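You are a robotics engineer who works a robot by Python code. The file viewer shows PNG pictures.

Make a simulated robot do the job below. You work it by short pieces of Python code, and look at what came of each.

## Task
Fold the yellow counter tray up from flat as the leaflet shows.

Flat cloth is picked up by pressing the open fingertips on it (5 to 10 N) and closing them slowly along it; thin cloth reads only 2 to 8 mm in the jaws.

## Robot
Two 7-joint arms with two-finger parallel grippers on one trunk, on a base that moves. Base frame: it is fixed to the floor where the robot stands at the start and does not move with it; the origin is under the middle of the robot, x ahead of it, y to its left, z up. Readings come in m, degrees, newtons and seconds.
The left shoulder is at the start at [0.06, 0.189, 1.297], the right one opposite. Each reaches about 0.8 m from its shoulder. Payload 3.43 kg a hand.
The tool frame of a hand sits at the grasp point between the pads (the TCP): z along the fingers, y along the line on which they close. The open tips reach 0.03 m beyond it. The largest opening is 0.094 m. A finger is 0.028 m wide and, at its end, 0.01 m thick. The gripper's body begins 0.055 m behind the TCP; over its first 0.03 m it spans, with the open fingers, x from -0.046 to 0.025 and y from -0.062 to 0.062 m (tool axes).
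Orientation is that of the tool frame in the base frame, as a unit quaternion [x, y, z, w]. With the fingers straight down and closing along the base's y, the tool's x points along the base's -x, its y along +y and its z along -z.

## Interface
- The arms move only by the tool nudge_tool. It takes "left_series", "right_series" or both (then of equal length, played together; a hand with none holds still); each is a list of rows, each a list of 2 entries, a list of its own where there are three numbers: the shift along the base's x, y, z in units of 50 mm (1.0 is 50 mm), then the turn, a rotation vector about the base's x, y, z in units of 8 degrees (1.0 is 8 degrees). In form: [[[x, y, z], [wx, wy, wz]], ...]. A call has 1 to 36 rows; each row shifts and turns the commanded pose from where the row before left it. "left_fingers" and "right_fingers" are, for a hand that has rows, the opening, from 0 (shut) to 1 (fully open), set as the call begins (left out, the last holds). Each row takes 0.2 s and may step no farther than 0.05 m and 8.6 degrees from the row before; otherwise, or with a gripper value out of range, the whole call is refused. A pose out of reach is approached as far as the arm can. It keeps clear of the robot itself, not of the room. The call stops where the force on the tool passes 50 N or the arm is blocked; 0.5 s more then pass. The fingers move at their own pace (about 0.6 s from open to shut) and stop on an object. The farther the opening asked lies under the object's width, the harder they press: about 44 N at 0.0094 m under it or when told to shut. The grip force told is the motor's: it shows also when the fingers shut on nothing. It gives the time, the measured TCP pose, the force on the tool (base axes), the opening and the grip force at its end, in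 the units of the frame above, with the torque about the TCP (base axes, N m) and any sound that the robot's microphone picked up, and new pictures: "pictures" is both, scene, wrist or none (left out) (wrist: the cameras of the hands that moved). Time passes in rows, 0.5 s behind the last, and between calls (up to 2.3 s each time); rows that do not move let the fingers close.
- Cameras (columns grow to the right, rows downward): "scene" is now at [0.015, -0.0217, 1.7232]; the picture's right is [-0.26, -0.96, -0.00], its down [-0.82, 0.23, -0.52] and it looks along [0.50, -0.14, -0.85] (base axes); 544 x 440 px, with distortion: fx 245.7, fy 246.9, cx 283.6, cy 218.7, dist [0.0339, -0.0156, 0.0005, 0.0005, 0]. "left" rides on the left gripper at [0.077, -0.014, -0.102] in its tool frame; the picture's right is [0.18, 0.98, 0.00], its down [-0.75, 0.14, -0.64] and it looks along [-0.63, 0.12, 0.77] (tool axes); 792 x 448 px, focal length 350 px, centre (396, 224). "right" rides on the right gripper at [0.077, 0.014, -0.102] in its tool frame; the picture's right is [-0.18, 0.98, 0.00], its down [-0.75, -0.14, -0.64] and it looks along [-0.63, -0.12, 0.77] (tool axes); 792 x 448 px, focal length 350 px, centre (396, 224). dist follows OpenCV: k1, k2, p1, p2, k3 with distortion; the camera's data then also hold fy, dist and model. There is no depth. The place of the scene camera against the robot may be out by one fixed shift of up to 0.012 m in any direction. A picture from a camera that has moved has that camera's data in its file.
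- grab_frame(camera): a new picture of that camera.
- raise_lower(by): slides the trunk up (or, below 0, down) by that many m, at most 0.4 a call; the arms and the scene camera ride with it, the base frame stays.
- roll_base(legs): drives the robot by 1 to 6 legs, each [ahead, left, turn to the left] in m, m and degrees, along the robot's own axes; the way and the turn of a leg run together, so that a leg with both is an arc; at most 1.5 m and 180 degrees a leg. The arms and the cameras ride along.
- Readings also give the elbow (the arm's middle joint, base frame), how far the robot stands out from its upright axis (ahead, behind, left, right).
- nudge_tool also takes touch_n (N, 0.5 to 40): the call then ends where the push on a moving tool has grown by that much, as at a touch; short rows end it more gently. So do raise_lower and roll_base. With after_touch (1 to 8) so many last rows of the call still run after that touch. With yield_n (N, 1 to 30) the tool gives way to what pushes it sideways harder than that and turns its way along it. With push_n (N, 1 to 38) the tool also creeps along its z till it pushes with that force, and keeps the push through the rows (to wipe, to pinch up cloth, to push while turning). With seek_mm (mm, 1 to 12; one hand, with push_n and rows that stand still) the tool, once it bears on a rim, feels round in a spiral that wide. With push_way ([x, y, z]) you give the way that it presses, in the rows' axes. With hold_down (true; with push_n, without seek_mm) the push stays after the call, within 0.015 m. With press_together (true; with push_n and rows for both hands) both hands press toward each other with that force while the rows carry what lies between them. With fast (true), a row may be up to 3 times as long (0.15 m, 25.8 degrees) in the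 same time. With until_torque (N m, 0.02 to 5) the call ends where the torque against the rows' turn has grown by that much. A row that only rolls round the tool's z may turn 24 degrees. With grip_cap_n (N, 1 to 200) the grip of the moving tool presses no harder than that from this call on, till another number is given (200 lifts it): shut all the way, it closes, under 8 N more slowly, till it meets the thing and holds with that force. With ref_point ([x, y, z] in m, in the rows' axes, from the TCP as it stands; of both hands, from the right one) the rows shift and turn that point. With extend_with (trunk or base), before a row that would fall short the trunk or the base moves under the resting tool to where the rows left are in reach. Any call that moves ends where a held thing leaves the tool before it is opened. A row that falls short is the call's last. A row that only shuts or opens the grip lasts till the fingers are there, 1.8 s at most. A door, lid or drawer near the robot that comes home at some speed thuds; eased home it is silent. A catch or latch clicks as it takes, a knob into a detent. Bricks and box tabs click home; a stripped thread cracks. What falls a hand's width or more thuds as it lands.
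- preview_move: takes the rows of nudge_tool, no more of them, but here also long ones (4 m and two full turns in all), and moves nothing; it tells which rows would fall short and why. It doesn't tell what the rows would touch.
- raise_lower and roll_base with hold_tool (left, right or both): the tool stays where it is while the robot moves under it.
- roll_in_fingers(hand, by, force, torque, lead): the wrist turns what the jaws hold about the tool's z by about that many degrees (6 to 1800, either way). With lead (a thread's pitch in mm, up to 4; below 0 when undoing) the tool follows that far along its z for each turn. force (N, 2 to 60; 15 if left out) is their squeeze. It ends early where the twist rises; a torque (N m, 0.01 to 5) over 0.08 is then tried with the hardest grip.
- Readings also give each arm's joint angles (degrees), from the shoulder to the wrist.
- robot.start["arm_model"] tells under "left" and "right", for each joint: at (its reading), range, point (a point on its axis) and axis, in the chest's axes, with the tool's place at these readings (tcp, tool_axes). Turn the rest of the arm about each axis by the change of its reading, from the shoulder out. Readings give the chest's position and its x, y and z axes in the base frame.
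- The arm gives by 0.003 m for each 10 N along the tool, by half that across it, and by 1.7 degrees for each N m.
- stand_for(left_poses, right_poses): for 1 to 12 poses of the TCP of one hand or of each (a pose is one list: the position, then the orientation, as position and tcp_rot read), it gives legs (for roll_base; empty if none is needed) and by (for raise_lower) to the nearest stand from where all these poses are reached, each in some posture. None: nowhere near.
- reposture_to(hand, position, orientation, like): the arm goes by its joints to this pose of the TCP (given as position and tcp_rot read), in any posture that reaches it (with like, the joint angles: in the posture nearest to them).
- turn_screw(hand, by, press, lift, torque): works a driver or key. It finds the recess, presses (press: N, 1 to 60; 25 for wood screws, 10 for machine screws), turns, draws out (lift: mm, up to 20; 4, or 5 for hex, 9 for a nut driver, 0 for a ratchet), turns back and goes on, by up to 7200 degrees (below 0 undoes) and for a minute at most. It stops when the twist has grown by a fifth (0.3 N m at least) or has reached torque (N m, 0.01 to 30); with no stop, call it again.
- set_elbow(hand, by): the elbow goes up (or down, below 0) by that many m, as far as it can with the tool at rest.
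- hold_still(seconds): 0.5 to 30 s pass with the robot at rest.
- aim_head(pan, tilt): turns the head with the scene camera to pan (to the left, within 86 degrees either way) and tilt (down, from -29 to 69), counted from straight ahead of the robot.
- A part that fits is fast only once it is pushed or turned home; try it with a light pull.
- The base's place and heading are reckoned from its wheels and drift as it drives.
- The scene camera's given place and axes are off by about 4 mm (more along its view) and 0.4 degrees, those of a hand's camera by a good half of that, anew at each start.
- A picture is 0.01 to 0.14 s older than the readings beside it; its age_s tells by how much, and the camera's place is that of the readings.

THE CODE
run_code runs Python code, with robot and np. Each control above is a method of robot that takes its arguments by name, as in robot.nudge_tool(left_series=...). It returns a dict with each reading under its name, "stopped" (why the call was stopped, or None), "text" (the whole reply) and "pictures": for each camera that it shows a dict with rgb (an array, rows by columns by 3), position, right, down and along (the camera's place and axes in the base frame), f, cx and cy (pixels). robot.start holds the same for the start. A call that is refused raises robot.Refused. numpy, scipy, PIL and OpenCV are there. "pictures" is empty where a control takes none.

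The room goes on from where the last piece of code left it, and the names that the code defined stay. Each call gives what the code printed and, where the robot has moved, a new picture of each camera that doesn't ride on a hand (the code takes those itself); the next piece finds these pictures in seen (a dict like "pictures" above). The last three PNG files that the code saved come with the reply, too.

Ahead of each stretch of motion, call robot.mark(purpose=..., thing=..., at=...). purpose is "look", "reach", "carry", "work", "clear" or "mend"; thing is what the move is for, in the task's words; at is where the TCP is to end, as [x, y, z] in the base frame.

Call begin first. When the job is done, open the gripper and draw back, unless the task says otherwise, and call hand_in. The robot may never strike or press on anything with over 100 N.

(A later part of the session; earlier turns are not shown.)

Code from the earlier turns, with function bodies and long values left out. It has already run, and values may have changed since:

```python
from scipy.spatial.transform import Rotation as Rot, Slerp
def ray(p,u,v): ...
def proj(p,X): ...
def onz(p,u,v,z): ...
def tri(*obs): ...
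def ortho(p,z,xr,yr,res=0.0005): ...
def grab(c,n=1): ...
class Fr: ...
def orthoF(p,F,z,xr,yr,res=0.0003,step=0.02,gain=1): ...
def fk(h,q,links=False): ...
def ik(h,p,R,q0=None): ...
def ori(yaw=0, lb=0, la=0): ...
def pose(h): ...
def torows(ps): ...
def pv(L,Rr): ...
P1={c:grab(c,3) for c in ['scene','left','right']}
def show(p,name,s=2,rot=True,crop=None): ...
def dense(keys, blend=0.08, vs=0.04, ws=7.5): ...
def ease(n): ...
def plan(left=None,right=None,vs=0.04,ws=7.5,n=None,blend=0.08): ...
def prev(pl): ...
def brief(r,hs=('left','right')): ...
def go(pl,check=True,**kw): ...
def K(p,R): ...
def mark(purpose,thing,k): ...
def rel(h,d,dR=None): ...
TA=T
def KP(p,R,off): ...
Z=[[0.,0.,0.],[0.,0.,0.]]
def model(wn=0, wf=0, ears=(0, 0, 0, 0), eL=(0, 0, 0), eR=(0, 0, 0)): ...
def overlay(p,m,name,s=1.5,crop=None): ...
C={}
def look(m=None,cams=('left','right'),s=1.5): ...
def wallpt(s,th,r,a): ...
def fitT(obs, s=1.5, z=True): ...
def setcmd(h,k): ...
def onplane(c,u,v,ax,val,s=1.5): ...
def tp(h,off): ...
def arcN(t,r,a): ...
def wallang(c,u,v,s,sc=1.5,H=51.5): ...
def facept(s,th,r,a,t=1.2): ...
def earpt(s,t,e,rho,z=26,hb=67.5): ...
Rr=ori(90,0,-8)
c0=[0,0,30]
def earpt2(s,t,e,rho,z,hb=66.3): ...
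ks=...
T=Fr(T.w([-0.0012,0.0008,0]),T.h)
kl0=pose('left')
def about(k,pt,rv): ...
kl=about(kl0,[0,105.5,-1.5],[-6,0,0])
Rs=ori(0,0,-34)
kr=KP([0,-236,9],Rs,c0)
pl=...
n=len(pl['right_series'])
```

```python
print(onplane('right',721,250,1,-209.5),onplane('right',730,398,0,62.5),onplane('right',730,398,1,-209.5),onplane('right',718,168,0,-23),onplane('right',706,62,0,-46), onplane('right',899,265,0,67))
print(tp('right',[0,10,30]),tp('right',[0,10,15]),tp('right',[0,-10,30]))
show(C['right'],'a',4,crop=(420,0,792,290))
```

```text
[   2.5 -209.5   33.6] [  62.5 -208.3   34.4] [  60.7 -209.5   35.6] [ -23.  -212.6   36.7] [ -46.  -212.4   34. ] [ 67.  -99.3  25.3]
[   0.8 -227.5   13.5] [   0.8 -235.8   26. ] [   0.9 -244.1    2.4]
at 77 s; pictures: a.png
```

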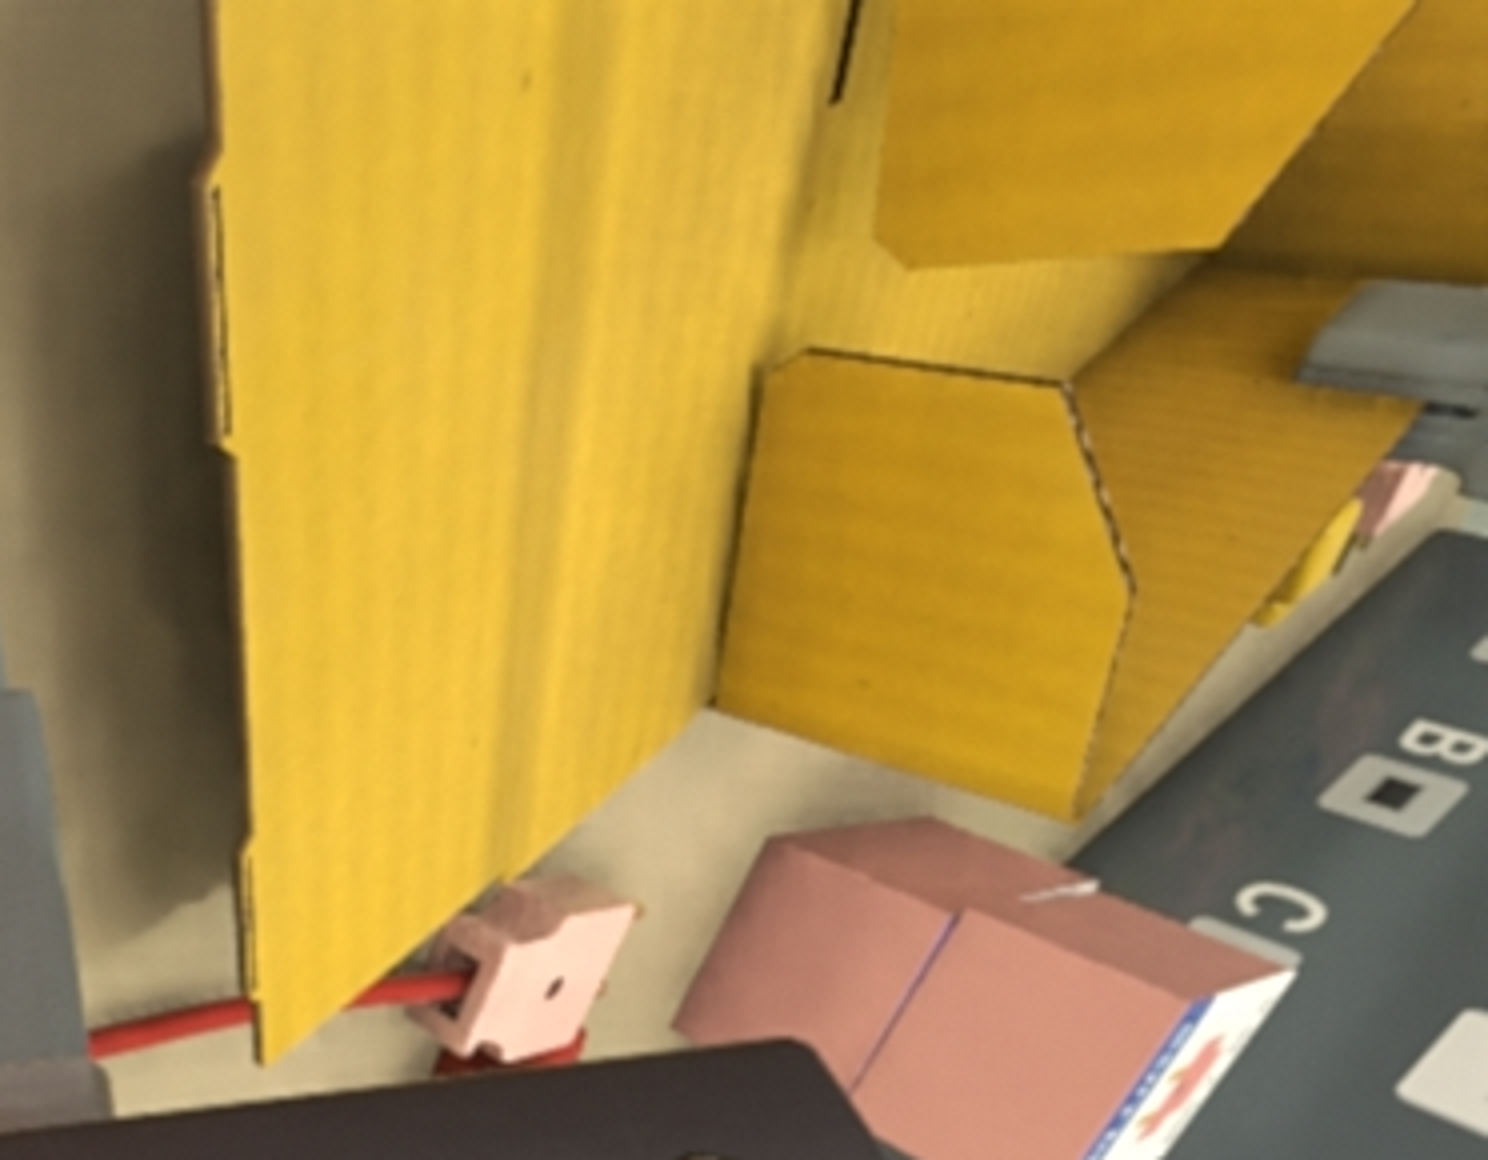

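```python
def endpt(t,th,r,off=0.8):
    q=np.radians(th); return [0,t*(105.5+r*np.cos(q)+off*np.sin(q)),r*np.sin(q)-off*np.cos(q)]
ks=[KP([0,-224,30],Rs,[0,10,13]),KP([0,-210,33],Rs,[0,10,13])]
ks+=[KP(endpt(-1,th,rr),Rs,[0,10,30-d]) for th,rr,d in((20,108.5,17),(25,107.5,17),(34,107,17),(45,107,17),(56,107,17))]
ks+=[KP(endpt(-1,th,rr),Rs,[0,9.5,28]) for th,rr in((68,89),(78,85),(84,82))]
kl=[about(kl0,[0,105.5,-1.5],[-x,0,0]) for x in(6,6,6,3,0,0,0,0,0,0,0)]
mark('work','right end wall of the yellow counter tray',ks[-1])
r=go({'right_series':torows([pose('right')]+ks),'left_series':torows(kl)})
look(model(77,90,(80,87,88,90),eR=(84,0,0)),('left','right','scene'))
```

```text
t 79.1 stopped: None
  left tcp [66.2 60.8 63.6] z [-0.003  0.01  -1.   ] y [ 1.     0.001 -0.003] F [-0.4 -0.1  0.7] M [ 0.07  0.05 -0.06] w 0.0008 43.6 q [-16.  70.  17.  77.  -1.  17. -64.]
  right tcp [  -0.7 -138.5  100.9] z [ 0.002  0.555 -0.832] y [0.006 0.832 0.555] F [-0.2 -0.3  0.5] M [ 0.    0.   -0.01] w 0.0 32.8 q [  9.  51.  51.  61.  54.  41. -66.]
  > left joints allow a turn about the tool's z of: [100.0, -230.0]
  > right joints allow a turn about the tool's z of: [250.0, -120.0]
at 79 s; pictures: scene, left.png, right.png, scene.png
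```

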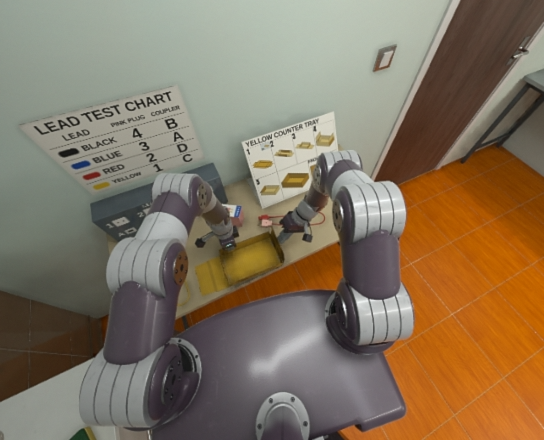

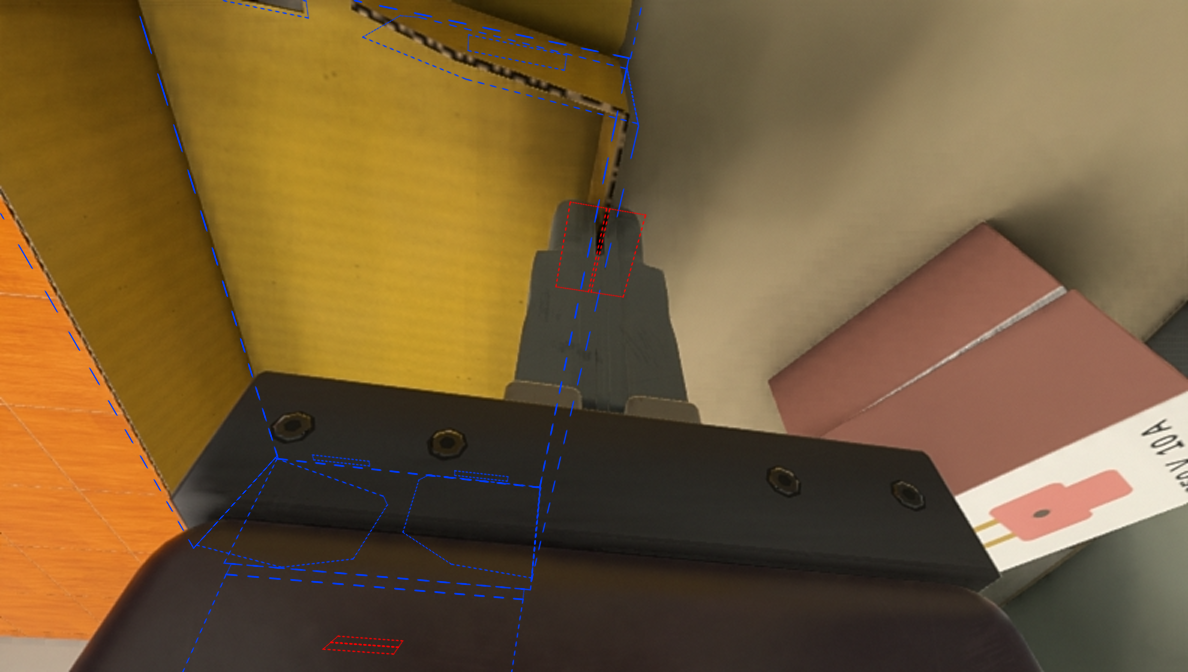

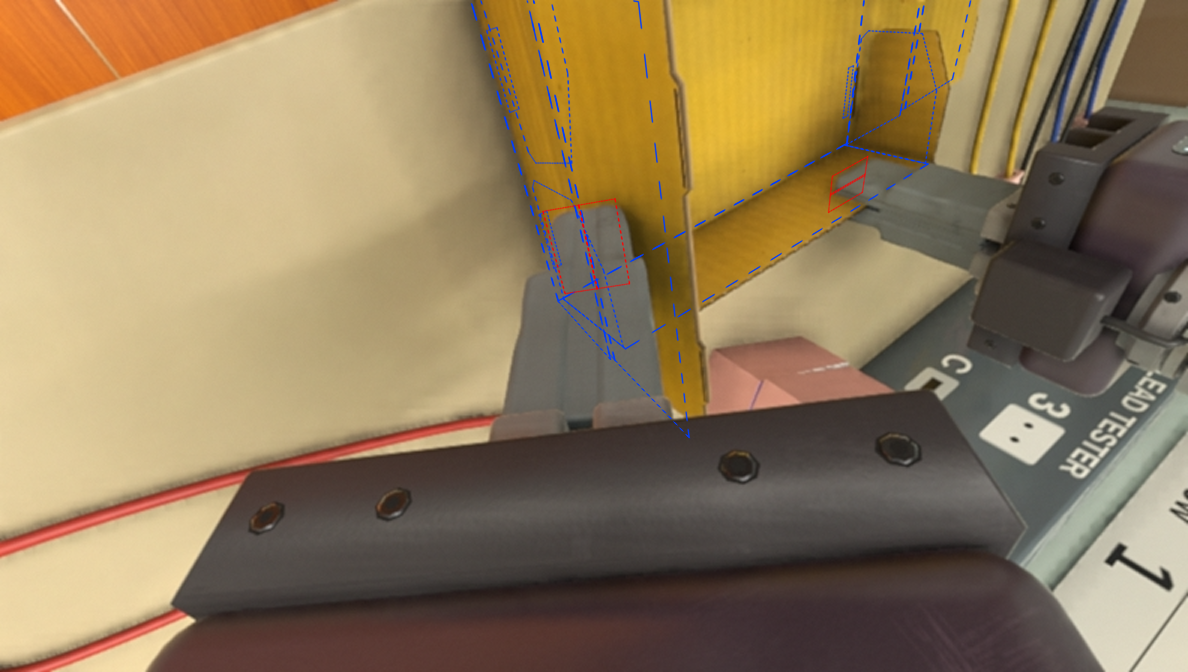

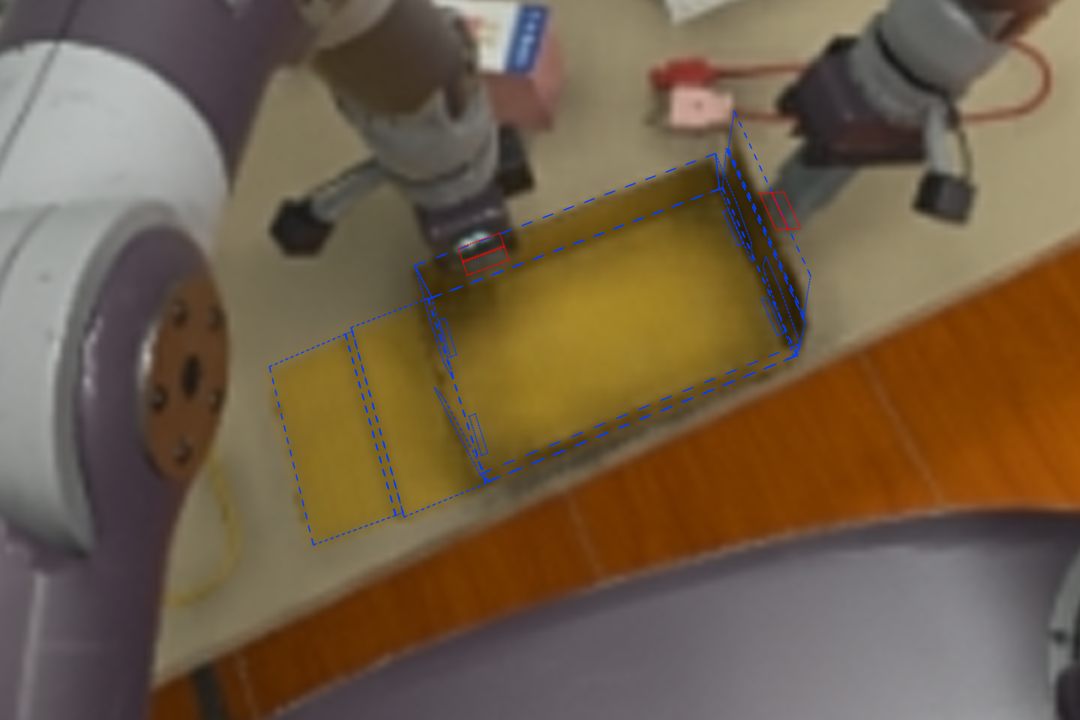

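```python
Pp=[0,22.5,28]; Aa=[0,-14.5,30]
ks=[KP([0,-98,86],ori(0,0,-34),Pp),KP([0,-87,80],ori(0,0,-31),Pp),KP([0,-78.5,71],ori(0,0,-27),Pp),KP([0,-108,47],ori(0,0,-24),Aa),KP([0,-107.8,43],ori(0,0,-20),Aa)]
mark('work','right inner wall of the yellow counter tray',ks[-1])
r=go({'right_series':torows([pose('right')]+ks)},right_fingers=0.28)
look(model(80,90,(80,90,88,90),eR=(90,50,45)),('left','right','scene'))
```

```text
t 80.4 stopped: None
  left tcp [65.8 61.4 62.5] z [-0.002  0.011 -1.   ] y [ 1.     0.003 -0.002] F [ 0.2  1.4 -2. ] M [ 0.19  0.1  -0.06] w 0.0008 44.1 q [-16.  70.  16.  77.  -2.  17. -64.]
  right tcp [   0.1 -104.3   78. ] z [ 0.001  0.351 -0.936] y [0.001 0.936 0.351] F [ 0.6 -1.6  4.2] M [ 0.05  0.01 -0.03] w 0.0258 0.0 q [ -3.  50.  52.  64.  54.  25. -56.]
  > right joints allow a turn about the tool's z of: [250.0, -140.0]
at 80 s; pictures: scene, left.png, right.png, scene.png
```

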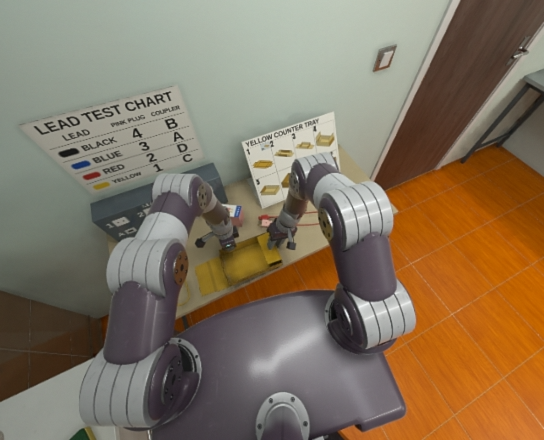

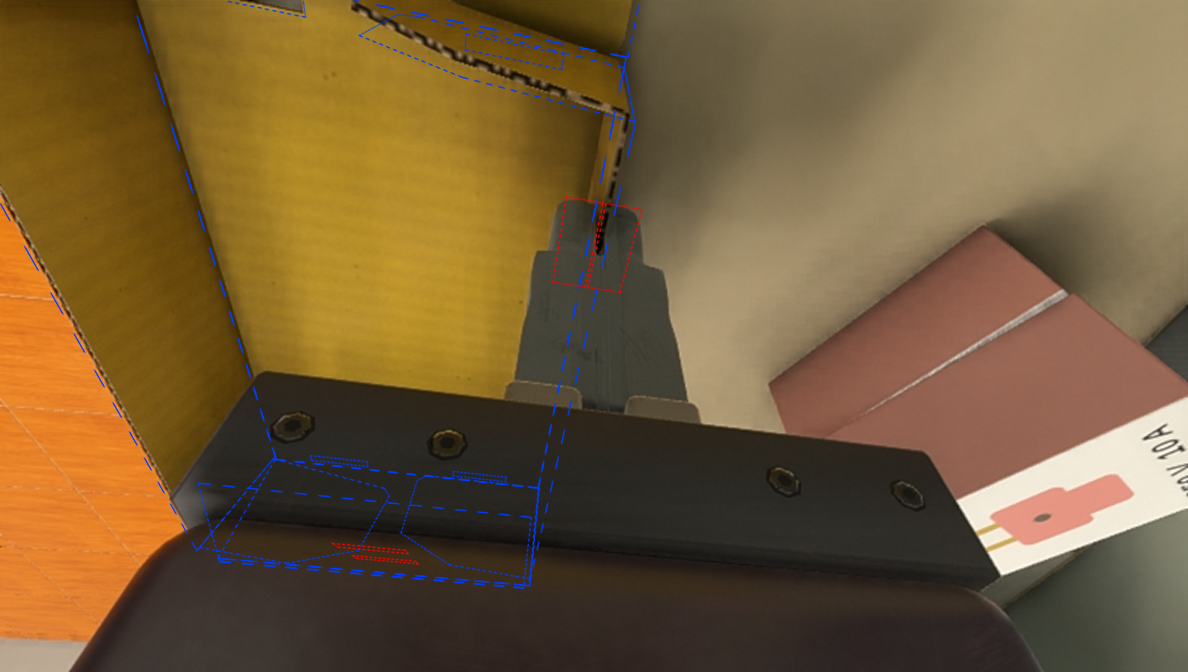

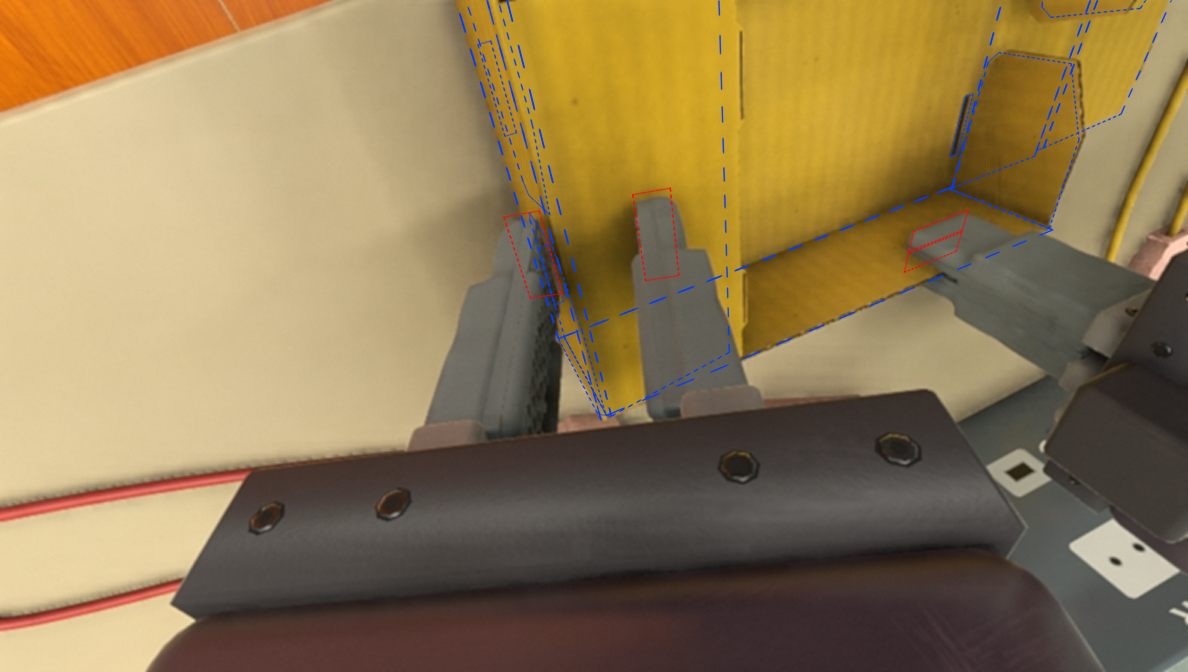

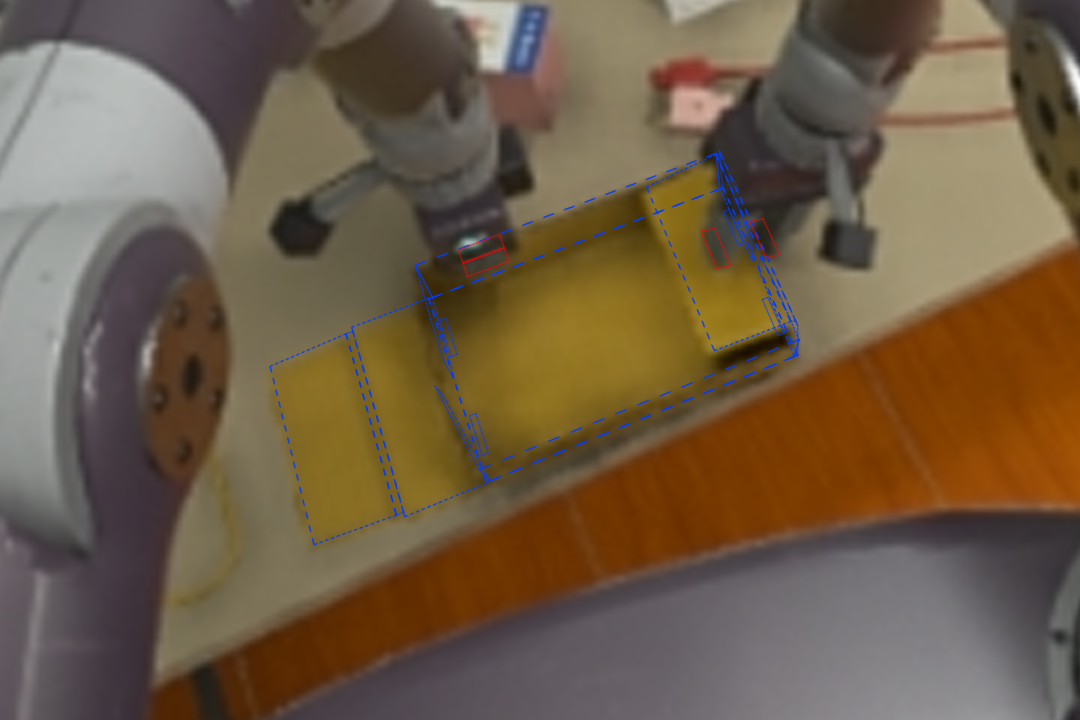

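```python
setcmd('right',ks[-1])
ks=[KP([0,-107.3,z],ori(0,0,-l),Aa) for z,l in((39,14),(35,7),(32.5,2),(32,0))]
mark('work','right inner wall of the yellow counter tray',ks[-1])
r=go({'right_series':torows([pose('right')]+ks)})
print(tp('right',Aa))
look(model(82,90,(80,90,88,90),eR=(90,70,60)),('left','right','scene'))
```

```text
t 81.5 stopped: None
  left tcp [66.  61.7 62.3] z [-0.    0.01 -1.  ] y [ 1.     0.003 -0.   ] F [ 0.7  0.8 -1.4] M [ 0.21 -0.   -0.05] w 0.0008 44.1 q [-16.  70.  17.  77.  -2.  16. -64.]
  right tcp [  0.4 -92.3  64. ] z [ 0.004  0.003 -1.   ] y [-0.002  1.     0.003] F [ 0.9 -2.   2.5] M [-0.06  0.01  0.  ] w 0.0263 2.3 q [-16.  66.  18.  89.   0.   6.   7.]
  > right joints allow a turn about the tool's z of: [170.0, -180.0]
[   0.6 -106.8   34. ]
at 81 s; pictures: scene, left.png, right.png, scene.png
```

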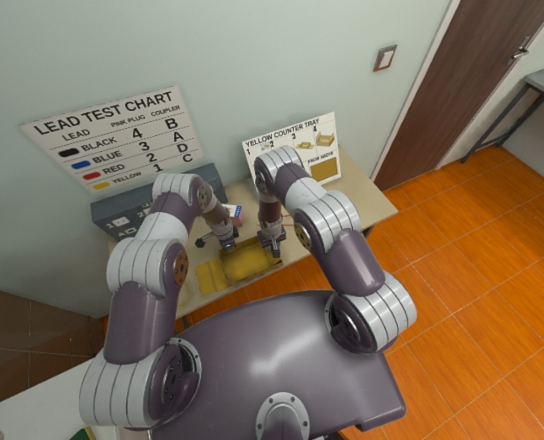

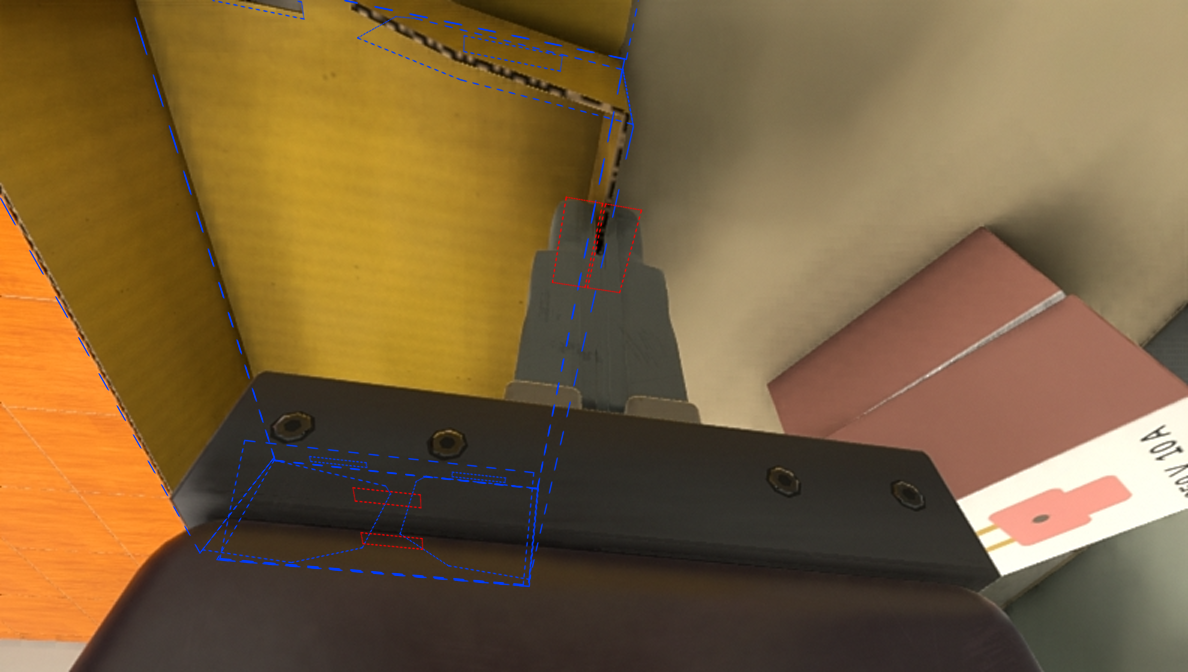

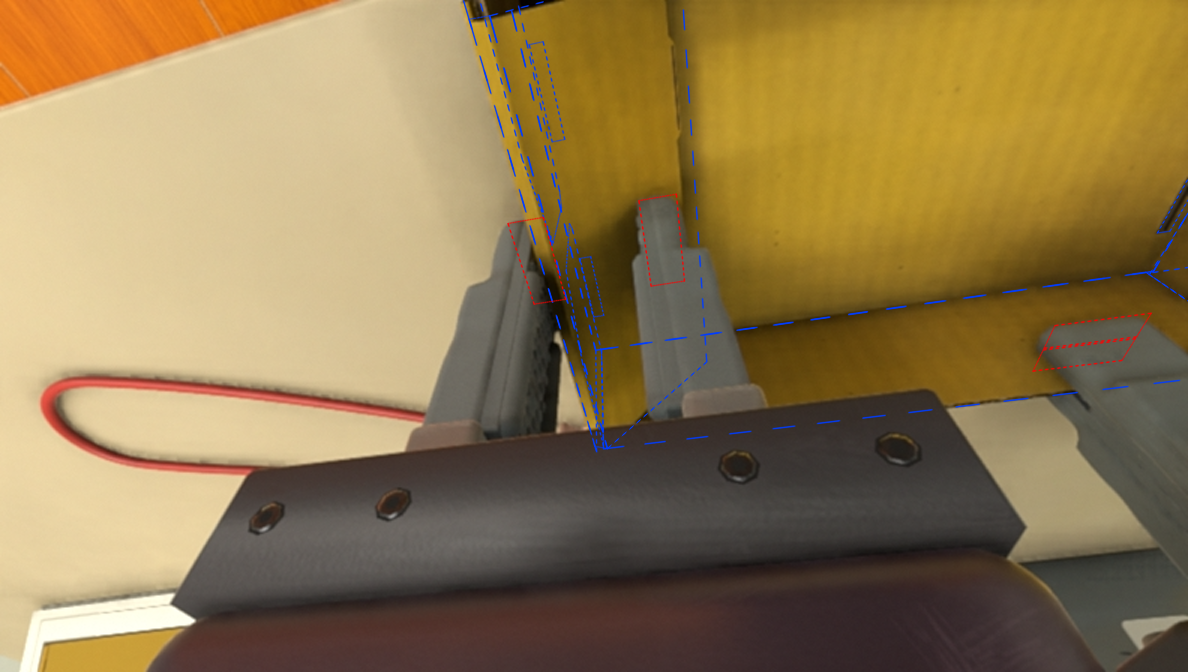

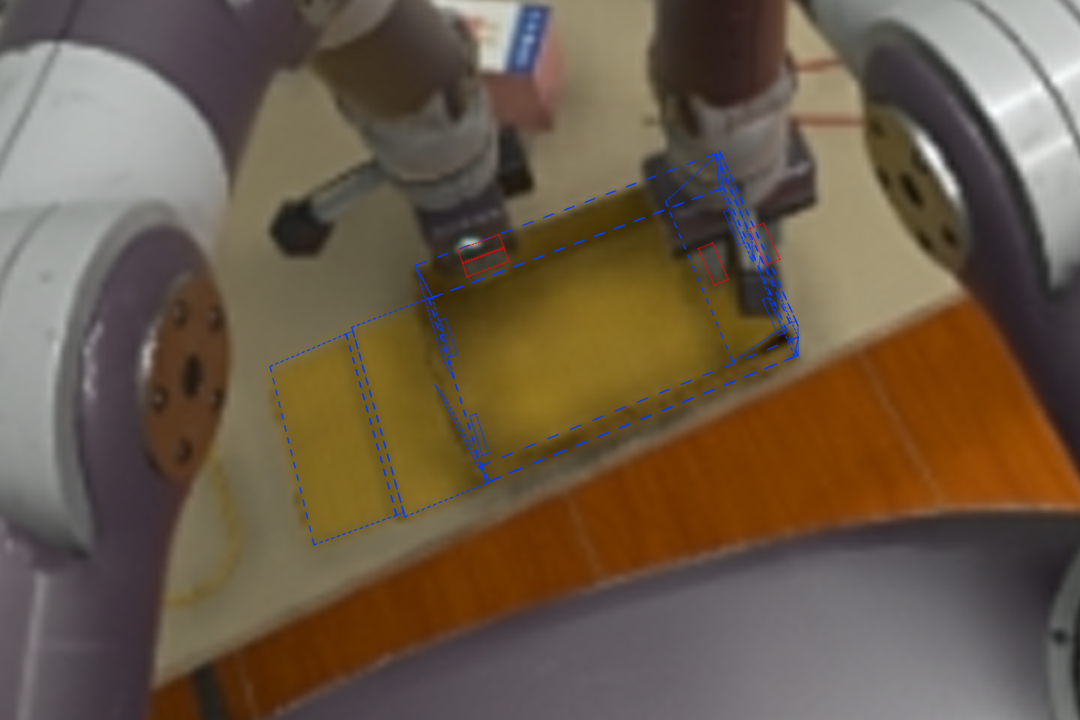

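```python
k=rel('right',[0,-10.5,0]); mark('work','right inner wall of the yellow counter tray',k)
pl={'right_series':torows([pose('right'),rel('right',[0,-5.5,0]),k])+[Z]*3}
r=go(pl,right_fingers=0.0,grip_cap_n=25)
look(model(84,90,(80,90,88,90),eR=(90,90,90)),('left','scene'))
C['right']=grab('right',2); show(C['right'],'right',2)
```

```text
t 83.1 stopped: None
  left tcp [65.7 61.1 62.8] z [-0.003  0.007 -1.   ] y [ 1.     0.004 -0.003] F [-1.1 -1.7  0.1] M [0.2 0.1 0. ] w 0.0008 44.2 q [-16.  70.  17.  77.  -2.  16. -64.]
  right tcp [   0.5 -102.6   61.9] z [-0.003  0.006 -1.   ] y [-0.004  1.     0.006] F [1.4 1.4 0.9] M [-0.03 -0.05 -0.09] w 0.0052 34.3 q [-14.  67.  18.  89.   2.   6.   4.]
  > right joints allow a turn about the tool's z of: [170.0, -170.0]
at 83 s; pictures: scene, left.png, scene.png, right.png
```

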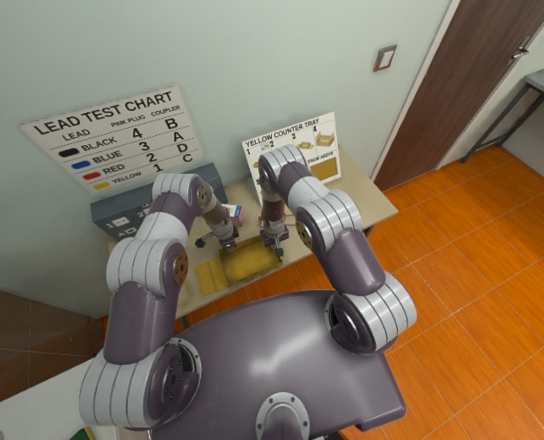

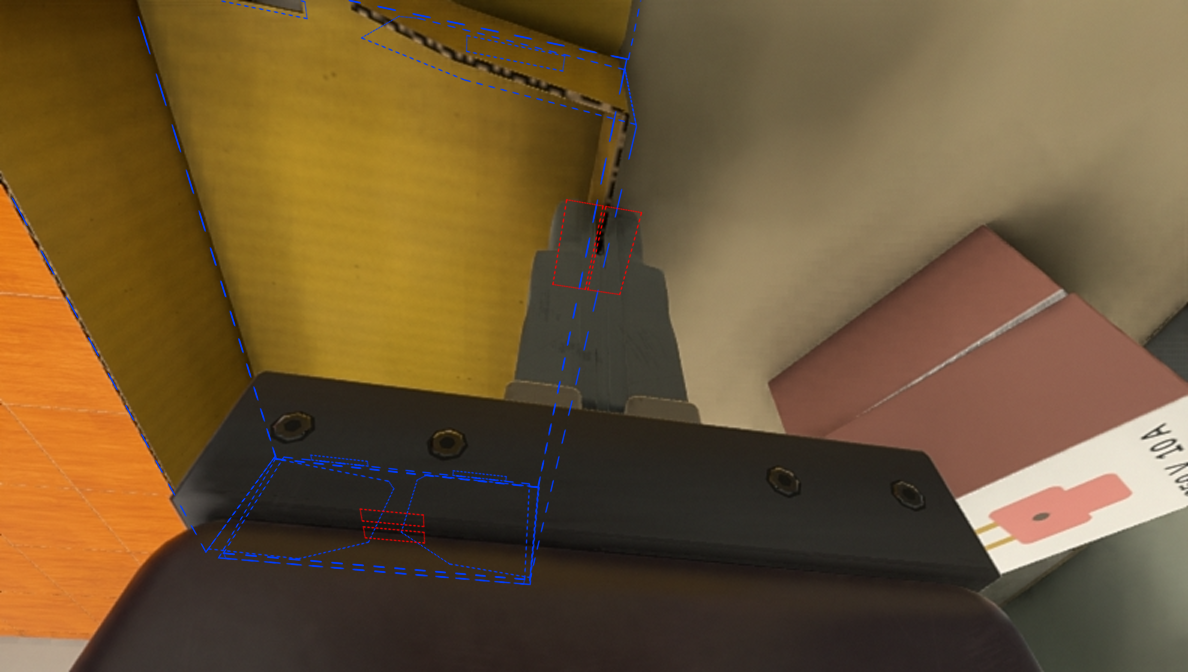

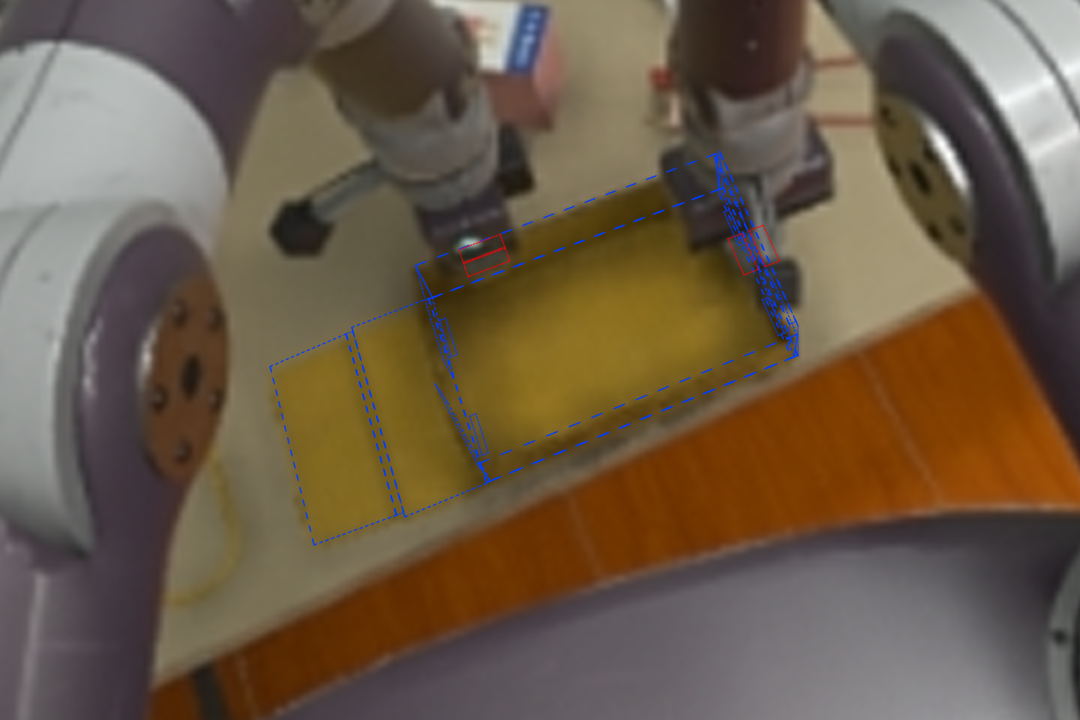

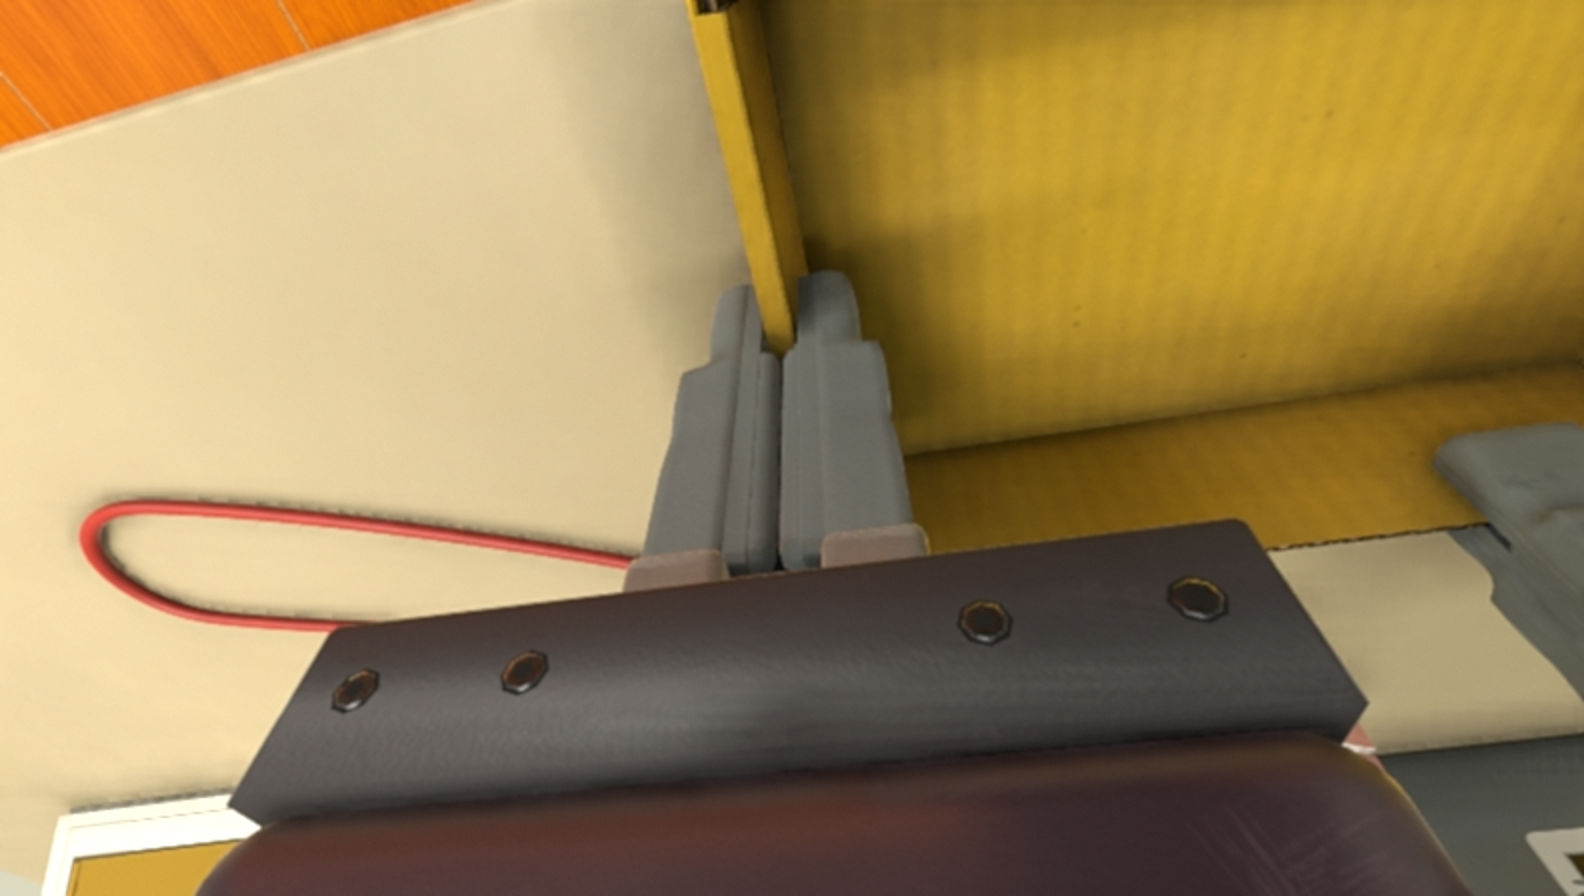

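```python
print(r['text'])
C['right']=grab('right',4); a=np.clip(C['right']['rgb'].astype(float)*1.5,0,255).astype(np.uint8)
show({'rgb':a},'a',7,crop=(310,0,480,190))
```

```text
time: 83.1
left_position: [0.5578, -0.3124, 0.8648]
left_tcp_rot: [0.809, 0.587, 0.002, -0.003]
left_force: [-1.6, -1.3, 0.1]
left_mean force: [-1.9, -2.45, -0.47]
left_torque: [0.22, 0.03, 0.0]
left_gripper_width: 0.0008
left_gripper_force: 44.2
left_joint angles: [-16.4, 70.2, 16.6, 76.8, -1.5, 16.5, -64.2]
left_elbow: [0.4746, -0.2418, 1.3187]
right_position: [0.4445, -0.4474, 0.8639]
right_tcp_rot: [0.157, 0.988, 0.003, -0.001]
right_force: [1.8, 0.9, 0.9]
right_mean force: [1.68, 2.07, 1.4]
right_torque: [-0.05, -0.04, -0.09]
right_gripper_width: 0.0052
right_gripper_force: 34.3
right_joint angles: [-14.0, 66.6, 18.3, 89.1, 1.6, 5.9, 4.4]
right_elbow: [0.381, -0.4345, 1.3344]
right joints allow a turn about the tool's z of: [170.0, -170.0]
trunk travel left (down, up): [-0.863, 0.127]
robot x, y, heading: [0.1085, -0.175, -25.8]
stands out: [0.515, 0.264, 0.27, 0.268]
chest position: [0.1123, -0.1752, 1.2917]
chest axes: [[0.8984, -0.4391, -0.0023], [0.4391, 0.8984, 0.0001], [0.002, -0.0011, 1.0]]
head pan, tilt: [-15.3, 58.5]
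at 83 s; pictures: a.png
```

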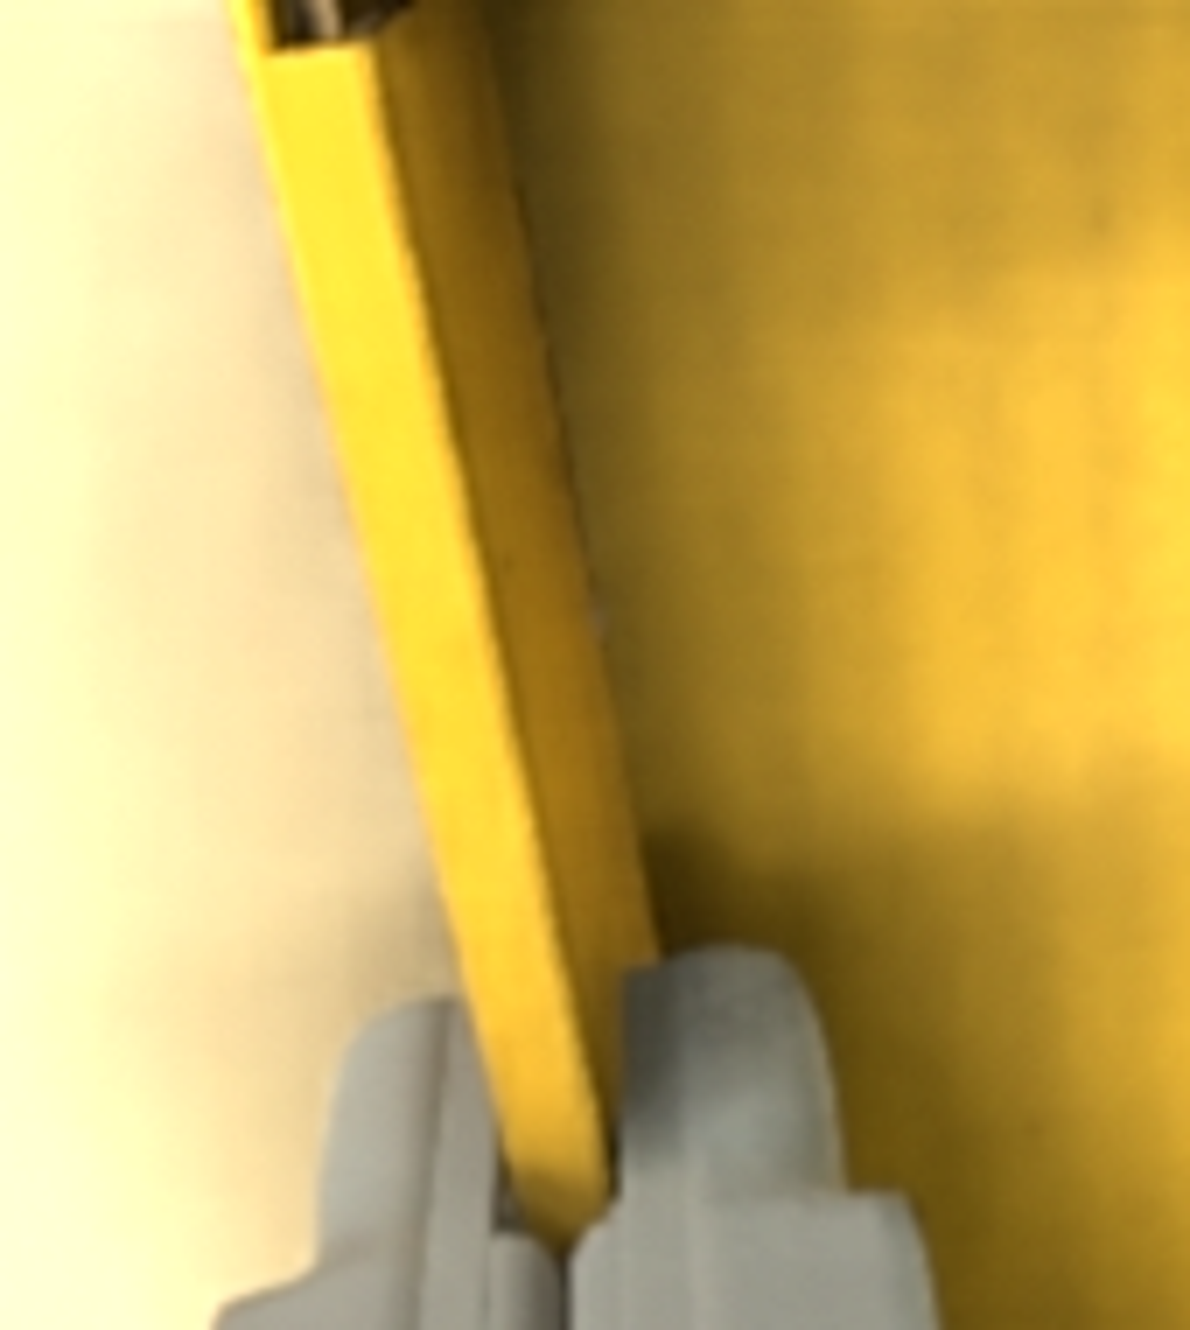

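```python
def px(u,v): return (310+u/7)*1.5,(v/7)*1.5
print('foot',onplane('right',*px(592,620),2,0),onplane('right',*px(608,620),2,0),onplane('right',*px(655,930),2,0),'top',onplane('right',*px(372,42),0,-64),onplane('right',*px(272,52),0,-64))
k=rel('right',[0,0,-4]); mark('work','right inner wall of the yellow counter tray',k)
r=go({'right_series':[Z]*7},check=False,right_fingers=0.0,grip_cap_n=10,push_n=20)
C['right']=grab('right',4); a=np.clip(C['right']['rgb'].astype(float)*1.3,0,255).astype(np.uint8)
show({'rgb':a},'a',5,crop=(310,0,480,190))
```

```text
foot [-22.9 -99.1   0. ] [-22.7 -98.    0. ] [ -0.8 -98.6   0. ] top [-64.  -99.7  56.7] [ -64.  -103.9   53.7]
t 84.7 stopped: None
  left tcp [65.2 61.4 62.1] z [ 0.001  0.014 -1.   ] y [1.    0.003 0.001] F [-0.  -0.9 -2.8] M [0.36 0.06 0.04] w 0.0008 44.0 q [-16.  71.  16.  76.  -3.  17. -63.]
  right tcp [   1.7 -103.    57.8] z [ 0.003  0.005 -1.   ] y [-0.006  1.     0.005] F [ 0.1 -0.2 18.7] M [-0.03  0.04  0.03] w 0.0058 7.4 q [-14.  68.  18.  88.   1.   6.   5.]
  > right joints allow a turn about the tool's z of: [170.0, -170.0]
at 85 s; pictures: scene, a.png
```

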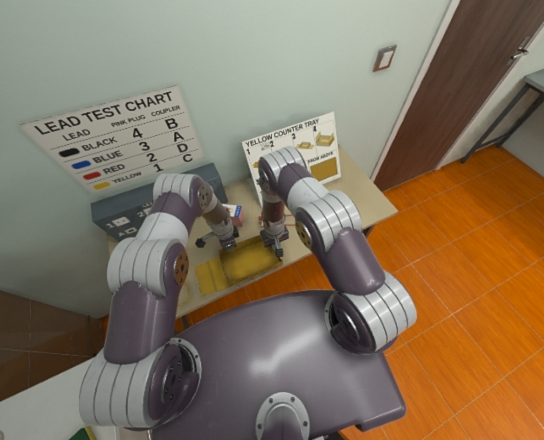

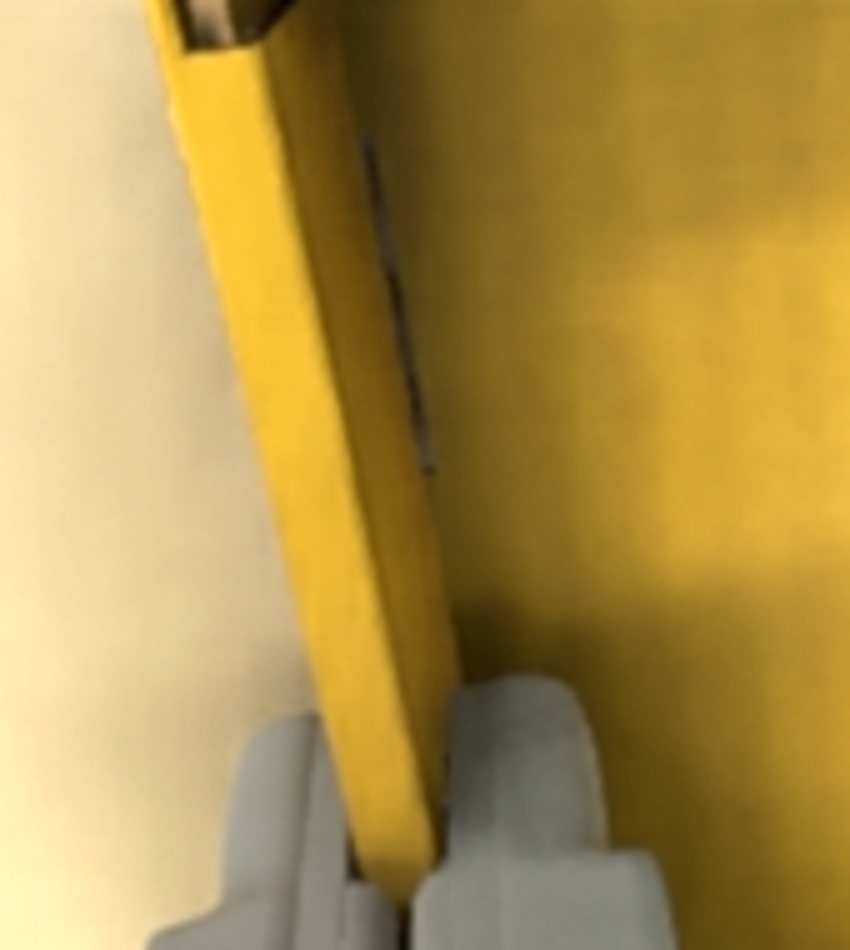

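```python
print([k for k in r.keys()]); print(r['text'][-500:])
def px(u,v): return (310+u/5)*1.5,(v/5)*1.5
print('foot',onplane('right',*px(421,470),2,0),onplane('right',*px(437,470),2,0),onplane('right',*px(460,675),2,0),'top',onplane('right',*px(262,42),0,-64),onplane('right',*px(186,52),0,-64))
a=np.clip(C['right']['rgb'].astype(float)*1.8,0,255).astype(np.uint8)
show({'rgb':a},'a',11,crop=(330,0,420,110))
show(C['right'],'right',2)
```

```text
['stopped', 'text', 'time', 'left_position', 'left_tcp_rot', 'left_force', 'left_mean force', 'left_torque', 'left_gripper_width', 'left_gripper_force', 'left_joint angles', 'left_elbow', 'right_position', 'right_tcp_rot', 'right_force', 'right_mean force', 'right_torque', 'right_gripper_width', 'right_gripper_force', 'right_joint angles', 'right_elbow', "right joints allow a turn about the tool's z of", 'trunk travel left (down, up)', 'robot x, y, heading', 'stands out', 'chest position', 'chest axes', 'head pan, tilt', 'pictures']
gripper_width: 0.0058
right_gripper_force: 7.4
right_joint angles: [-14.0, 67.6, 18.2, 88.1, 0.9, 5.8, 5.0]
right_elbow: [0.3816, -0.4344, 1.3315]
right joints allow a turn about the tool's z of: [170.0, -170.0]
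trunk travel left (down, up): [-0.863, 0.127]
robot x, y, heading: [0.1085, -0.175, -25.8]
stands out: [0.515, 0.265, 0.27, 0.268]
chest position: [0.1111, -0.1743, 1.2926]
chest axes: [[0.8984, -0.4391, -0.001], [0.4391, 0.8984, 0.0], [0.001, -0.0004, 1.0]]
head pan, tilt: [-15.3, 58.5]
foot [-20.8 -98.3   0. ] [-20.6 -96.9   0. ] [ -0.5 -98.2   0. ] top [-64.  -97.9  61.8] [ -64.  -101.9   59.7]
at 85 s; pictures: a.png, right.png
```

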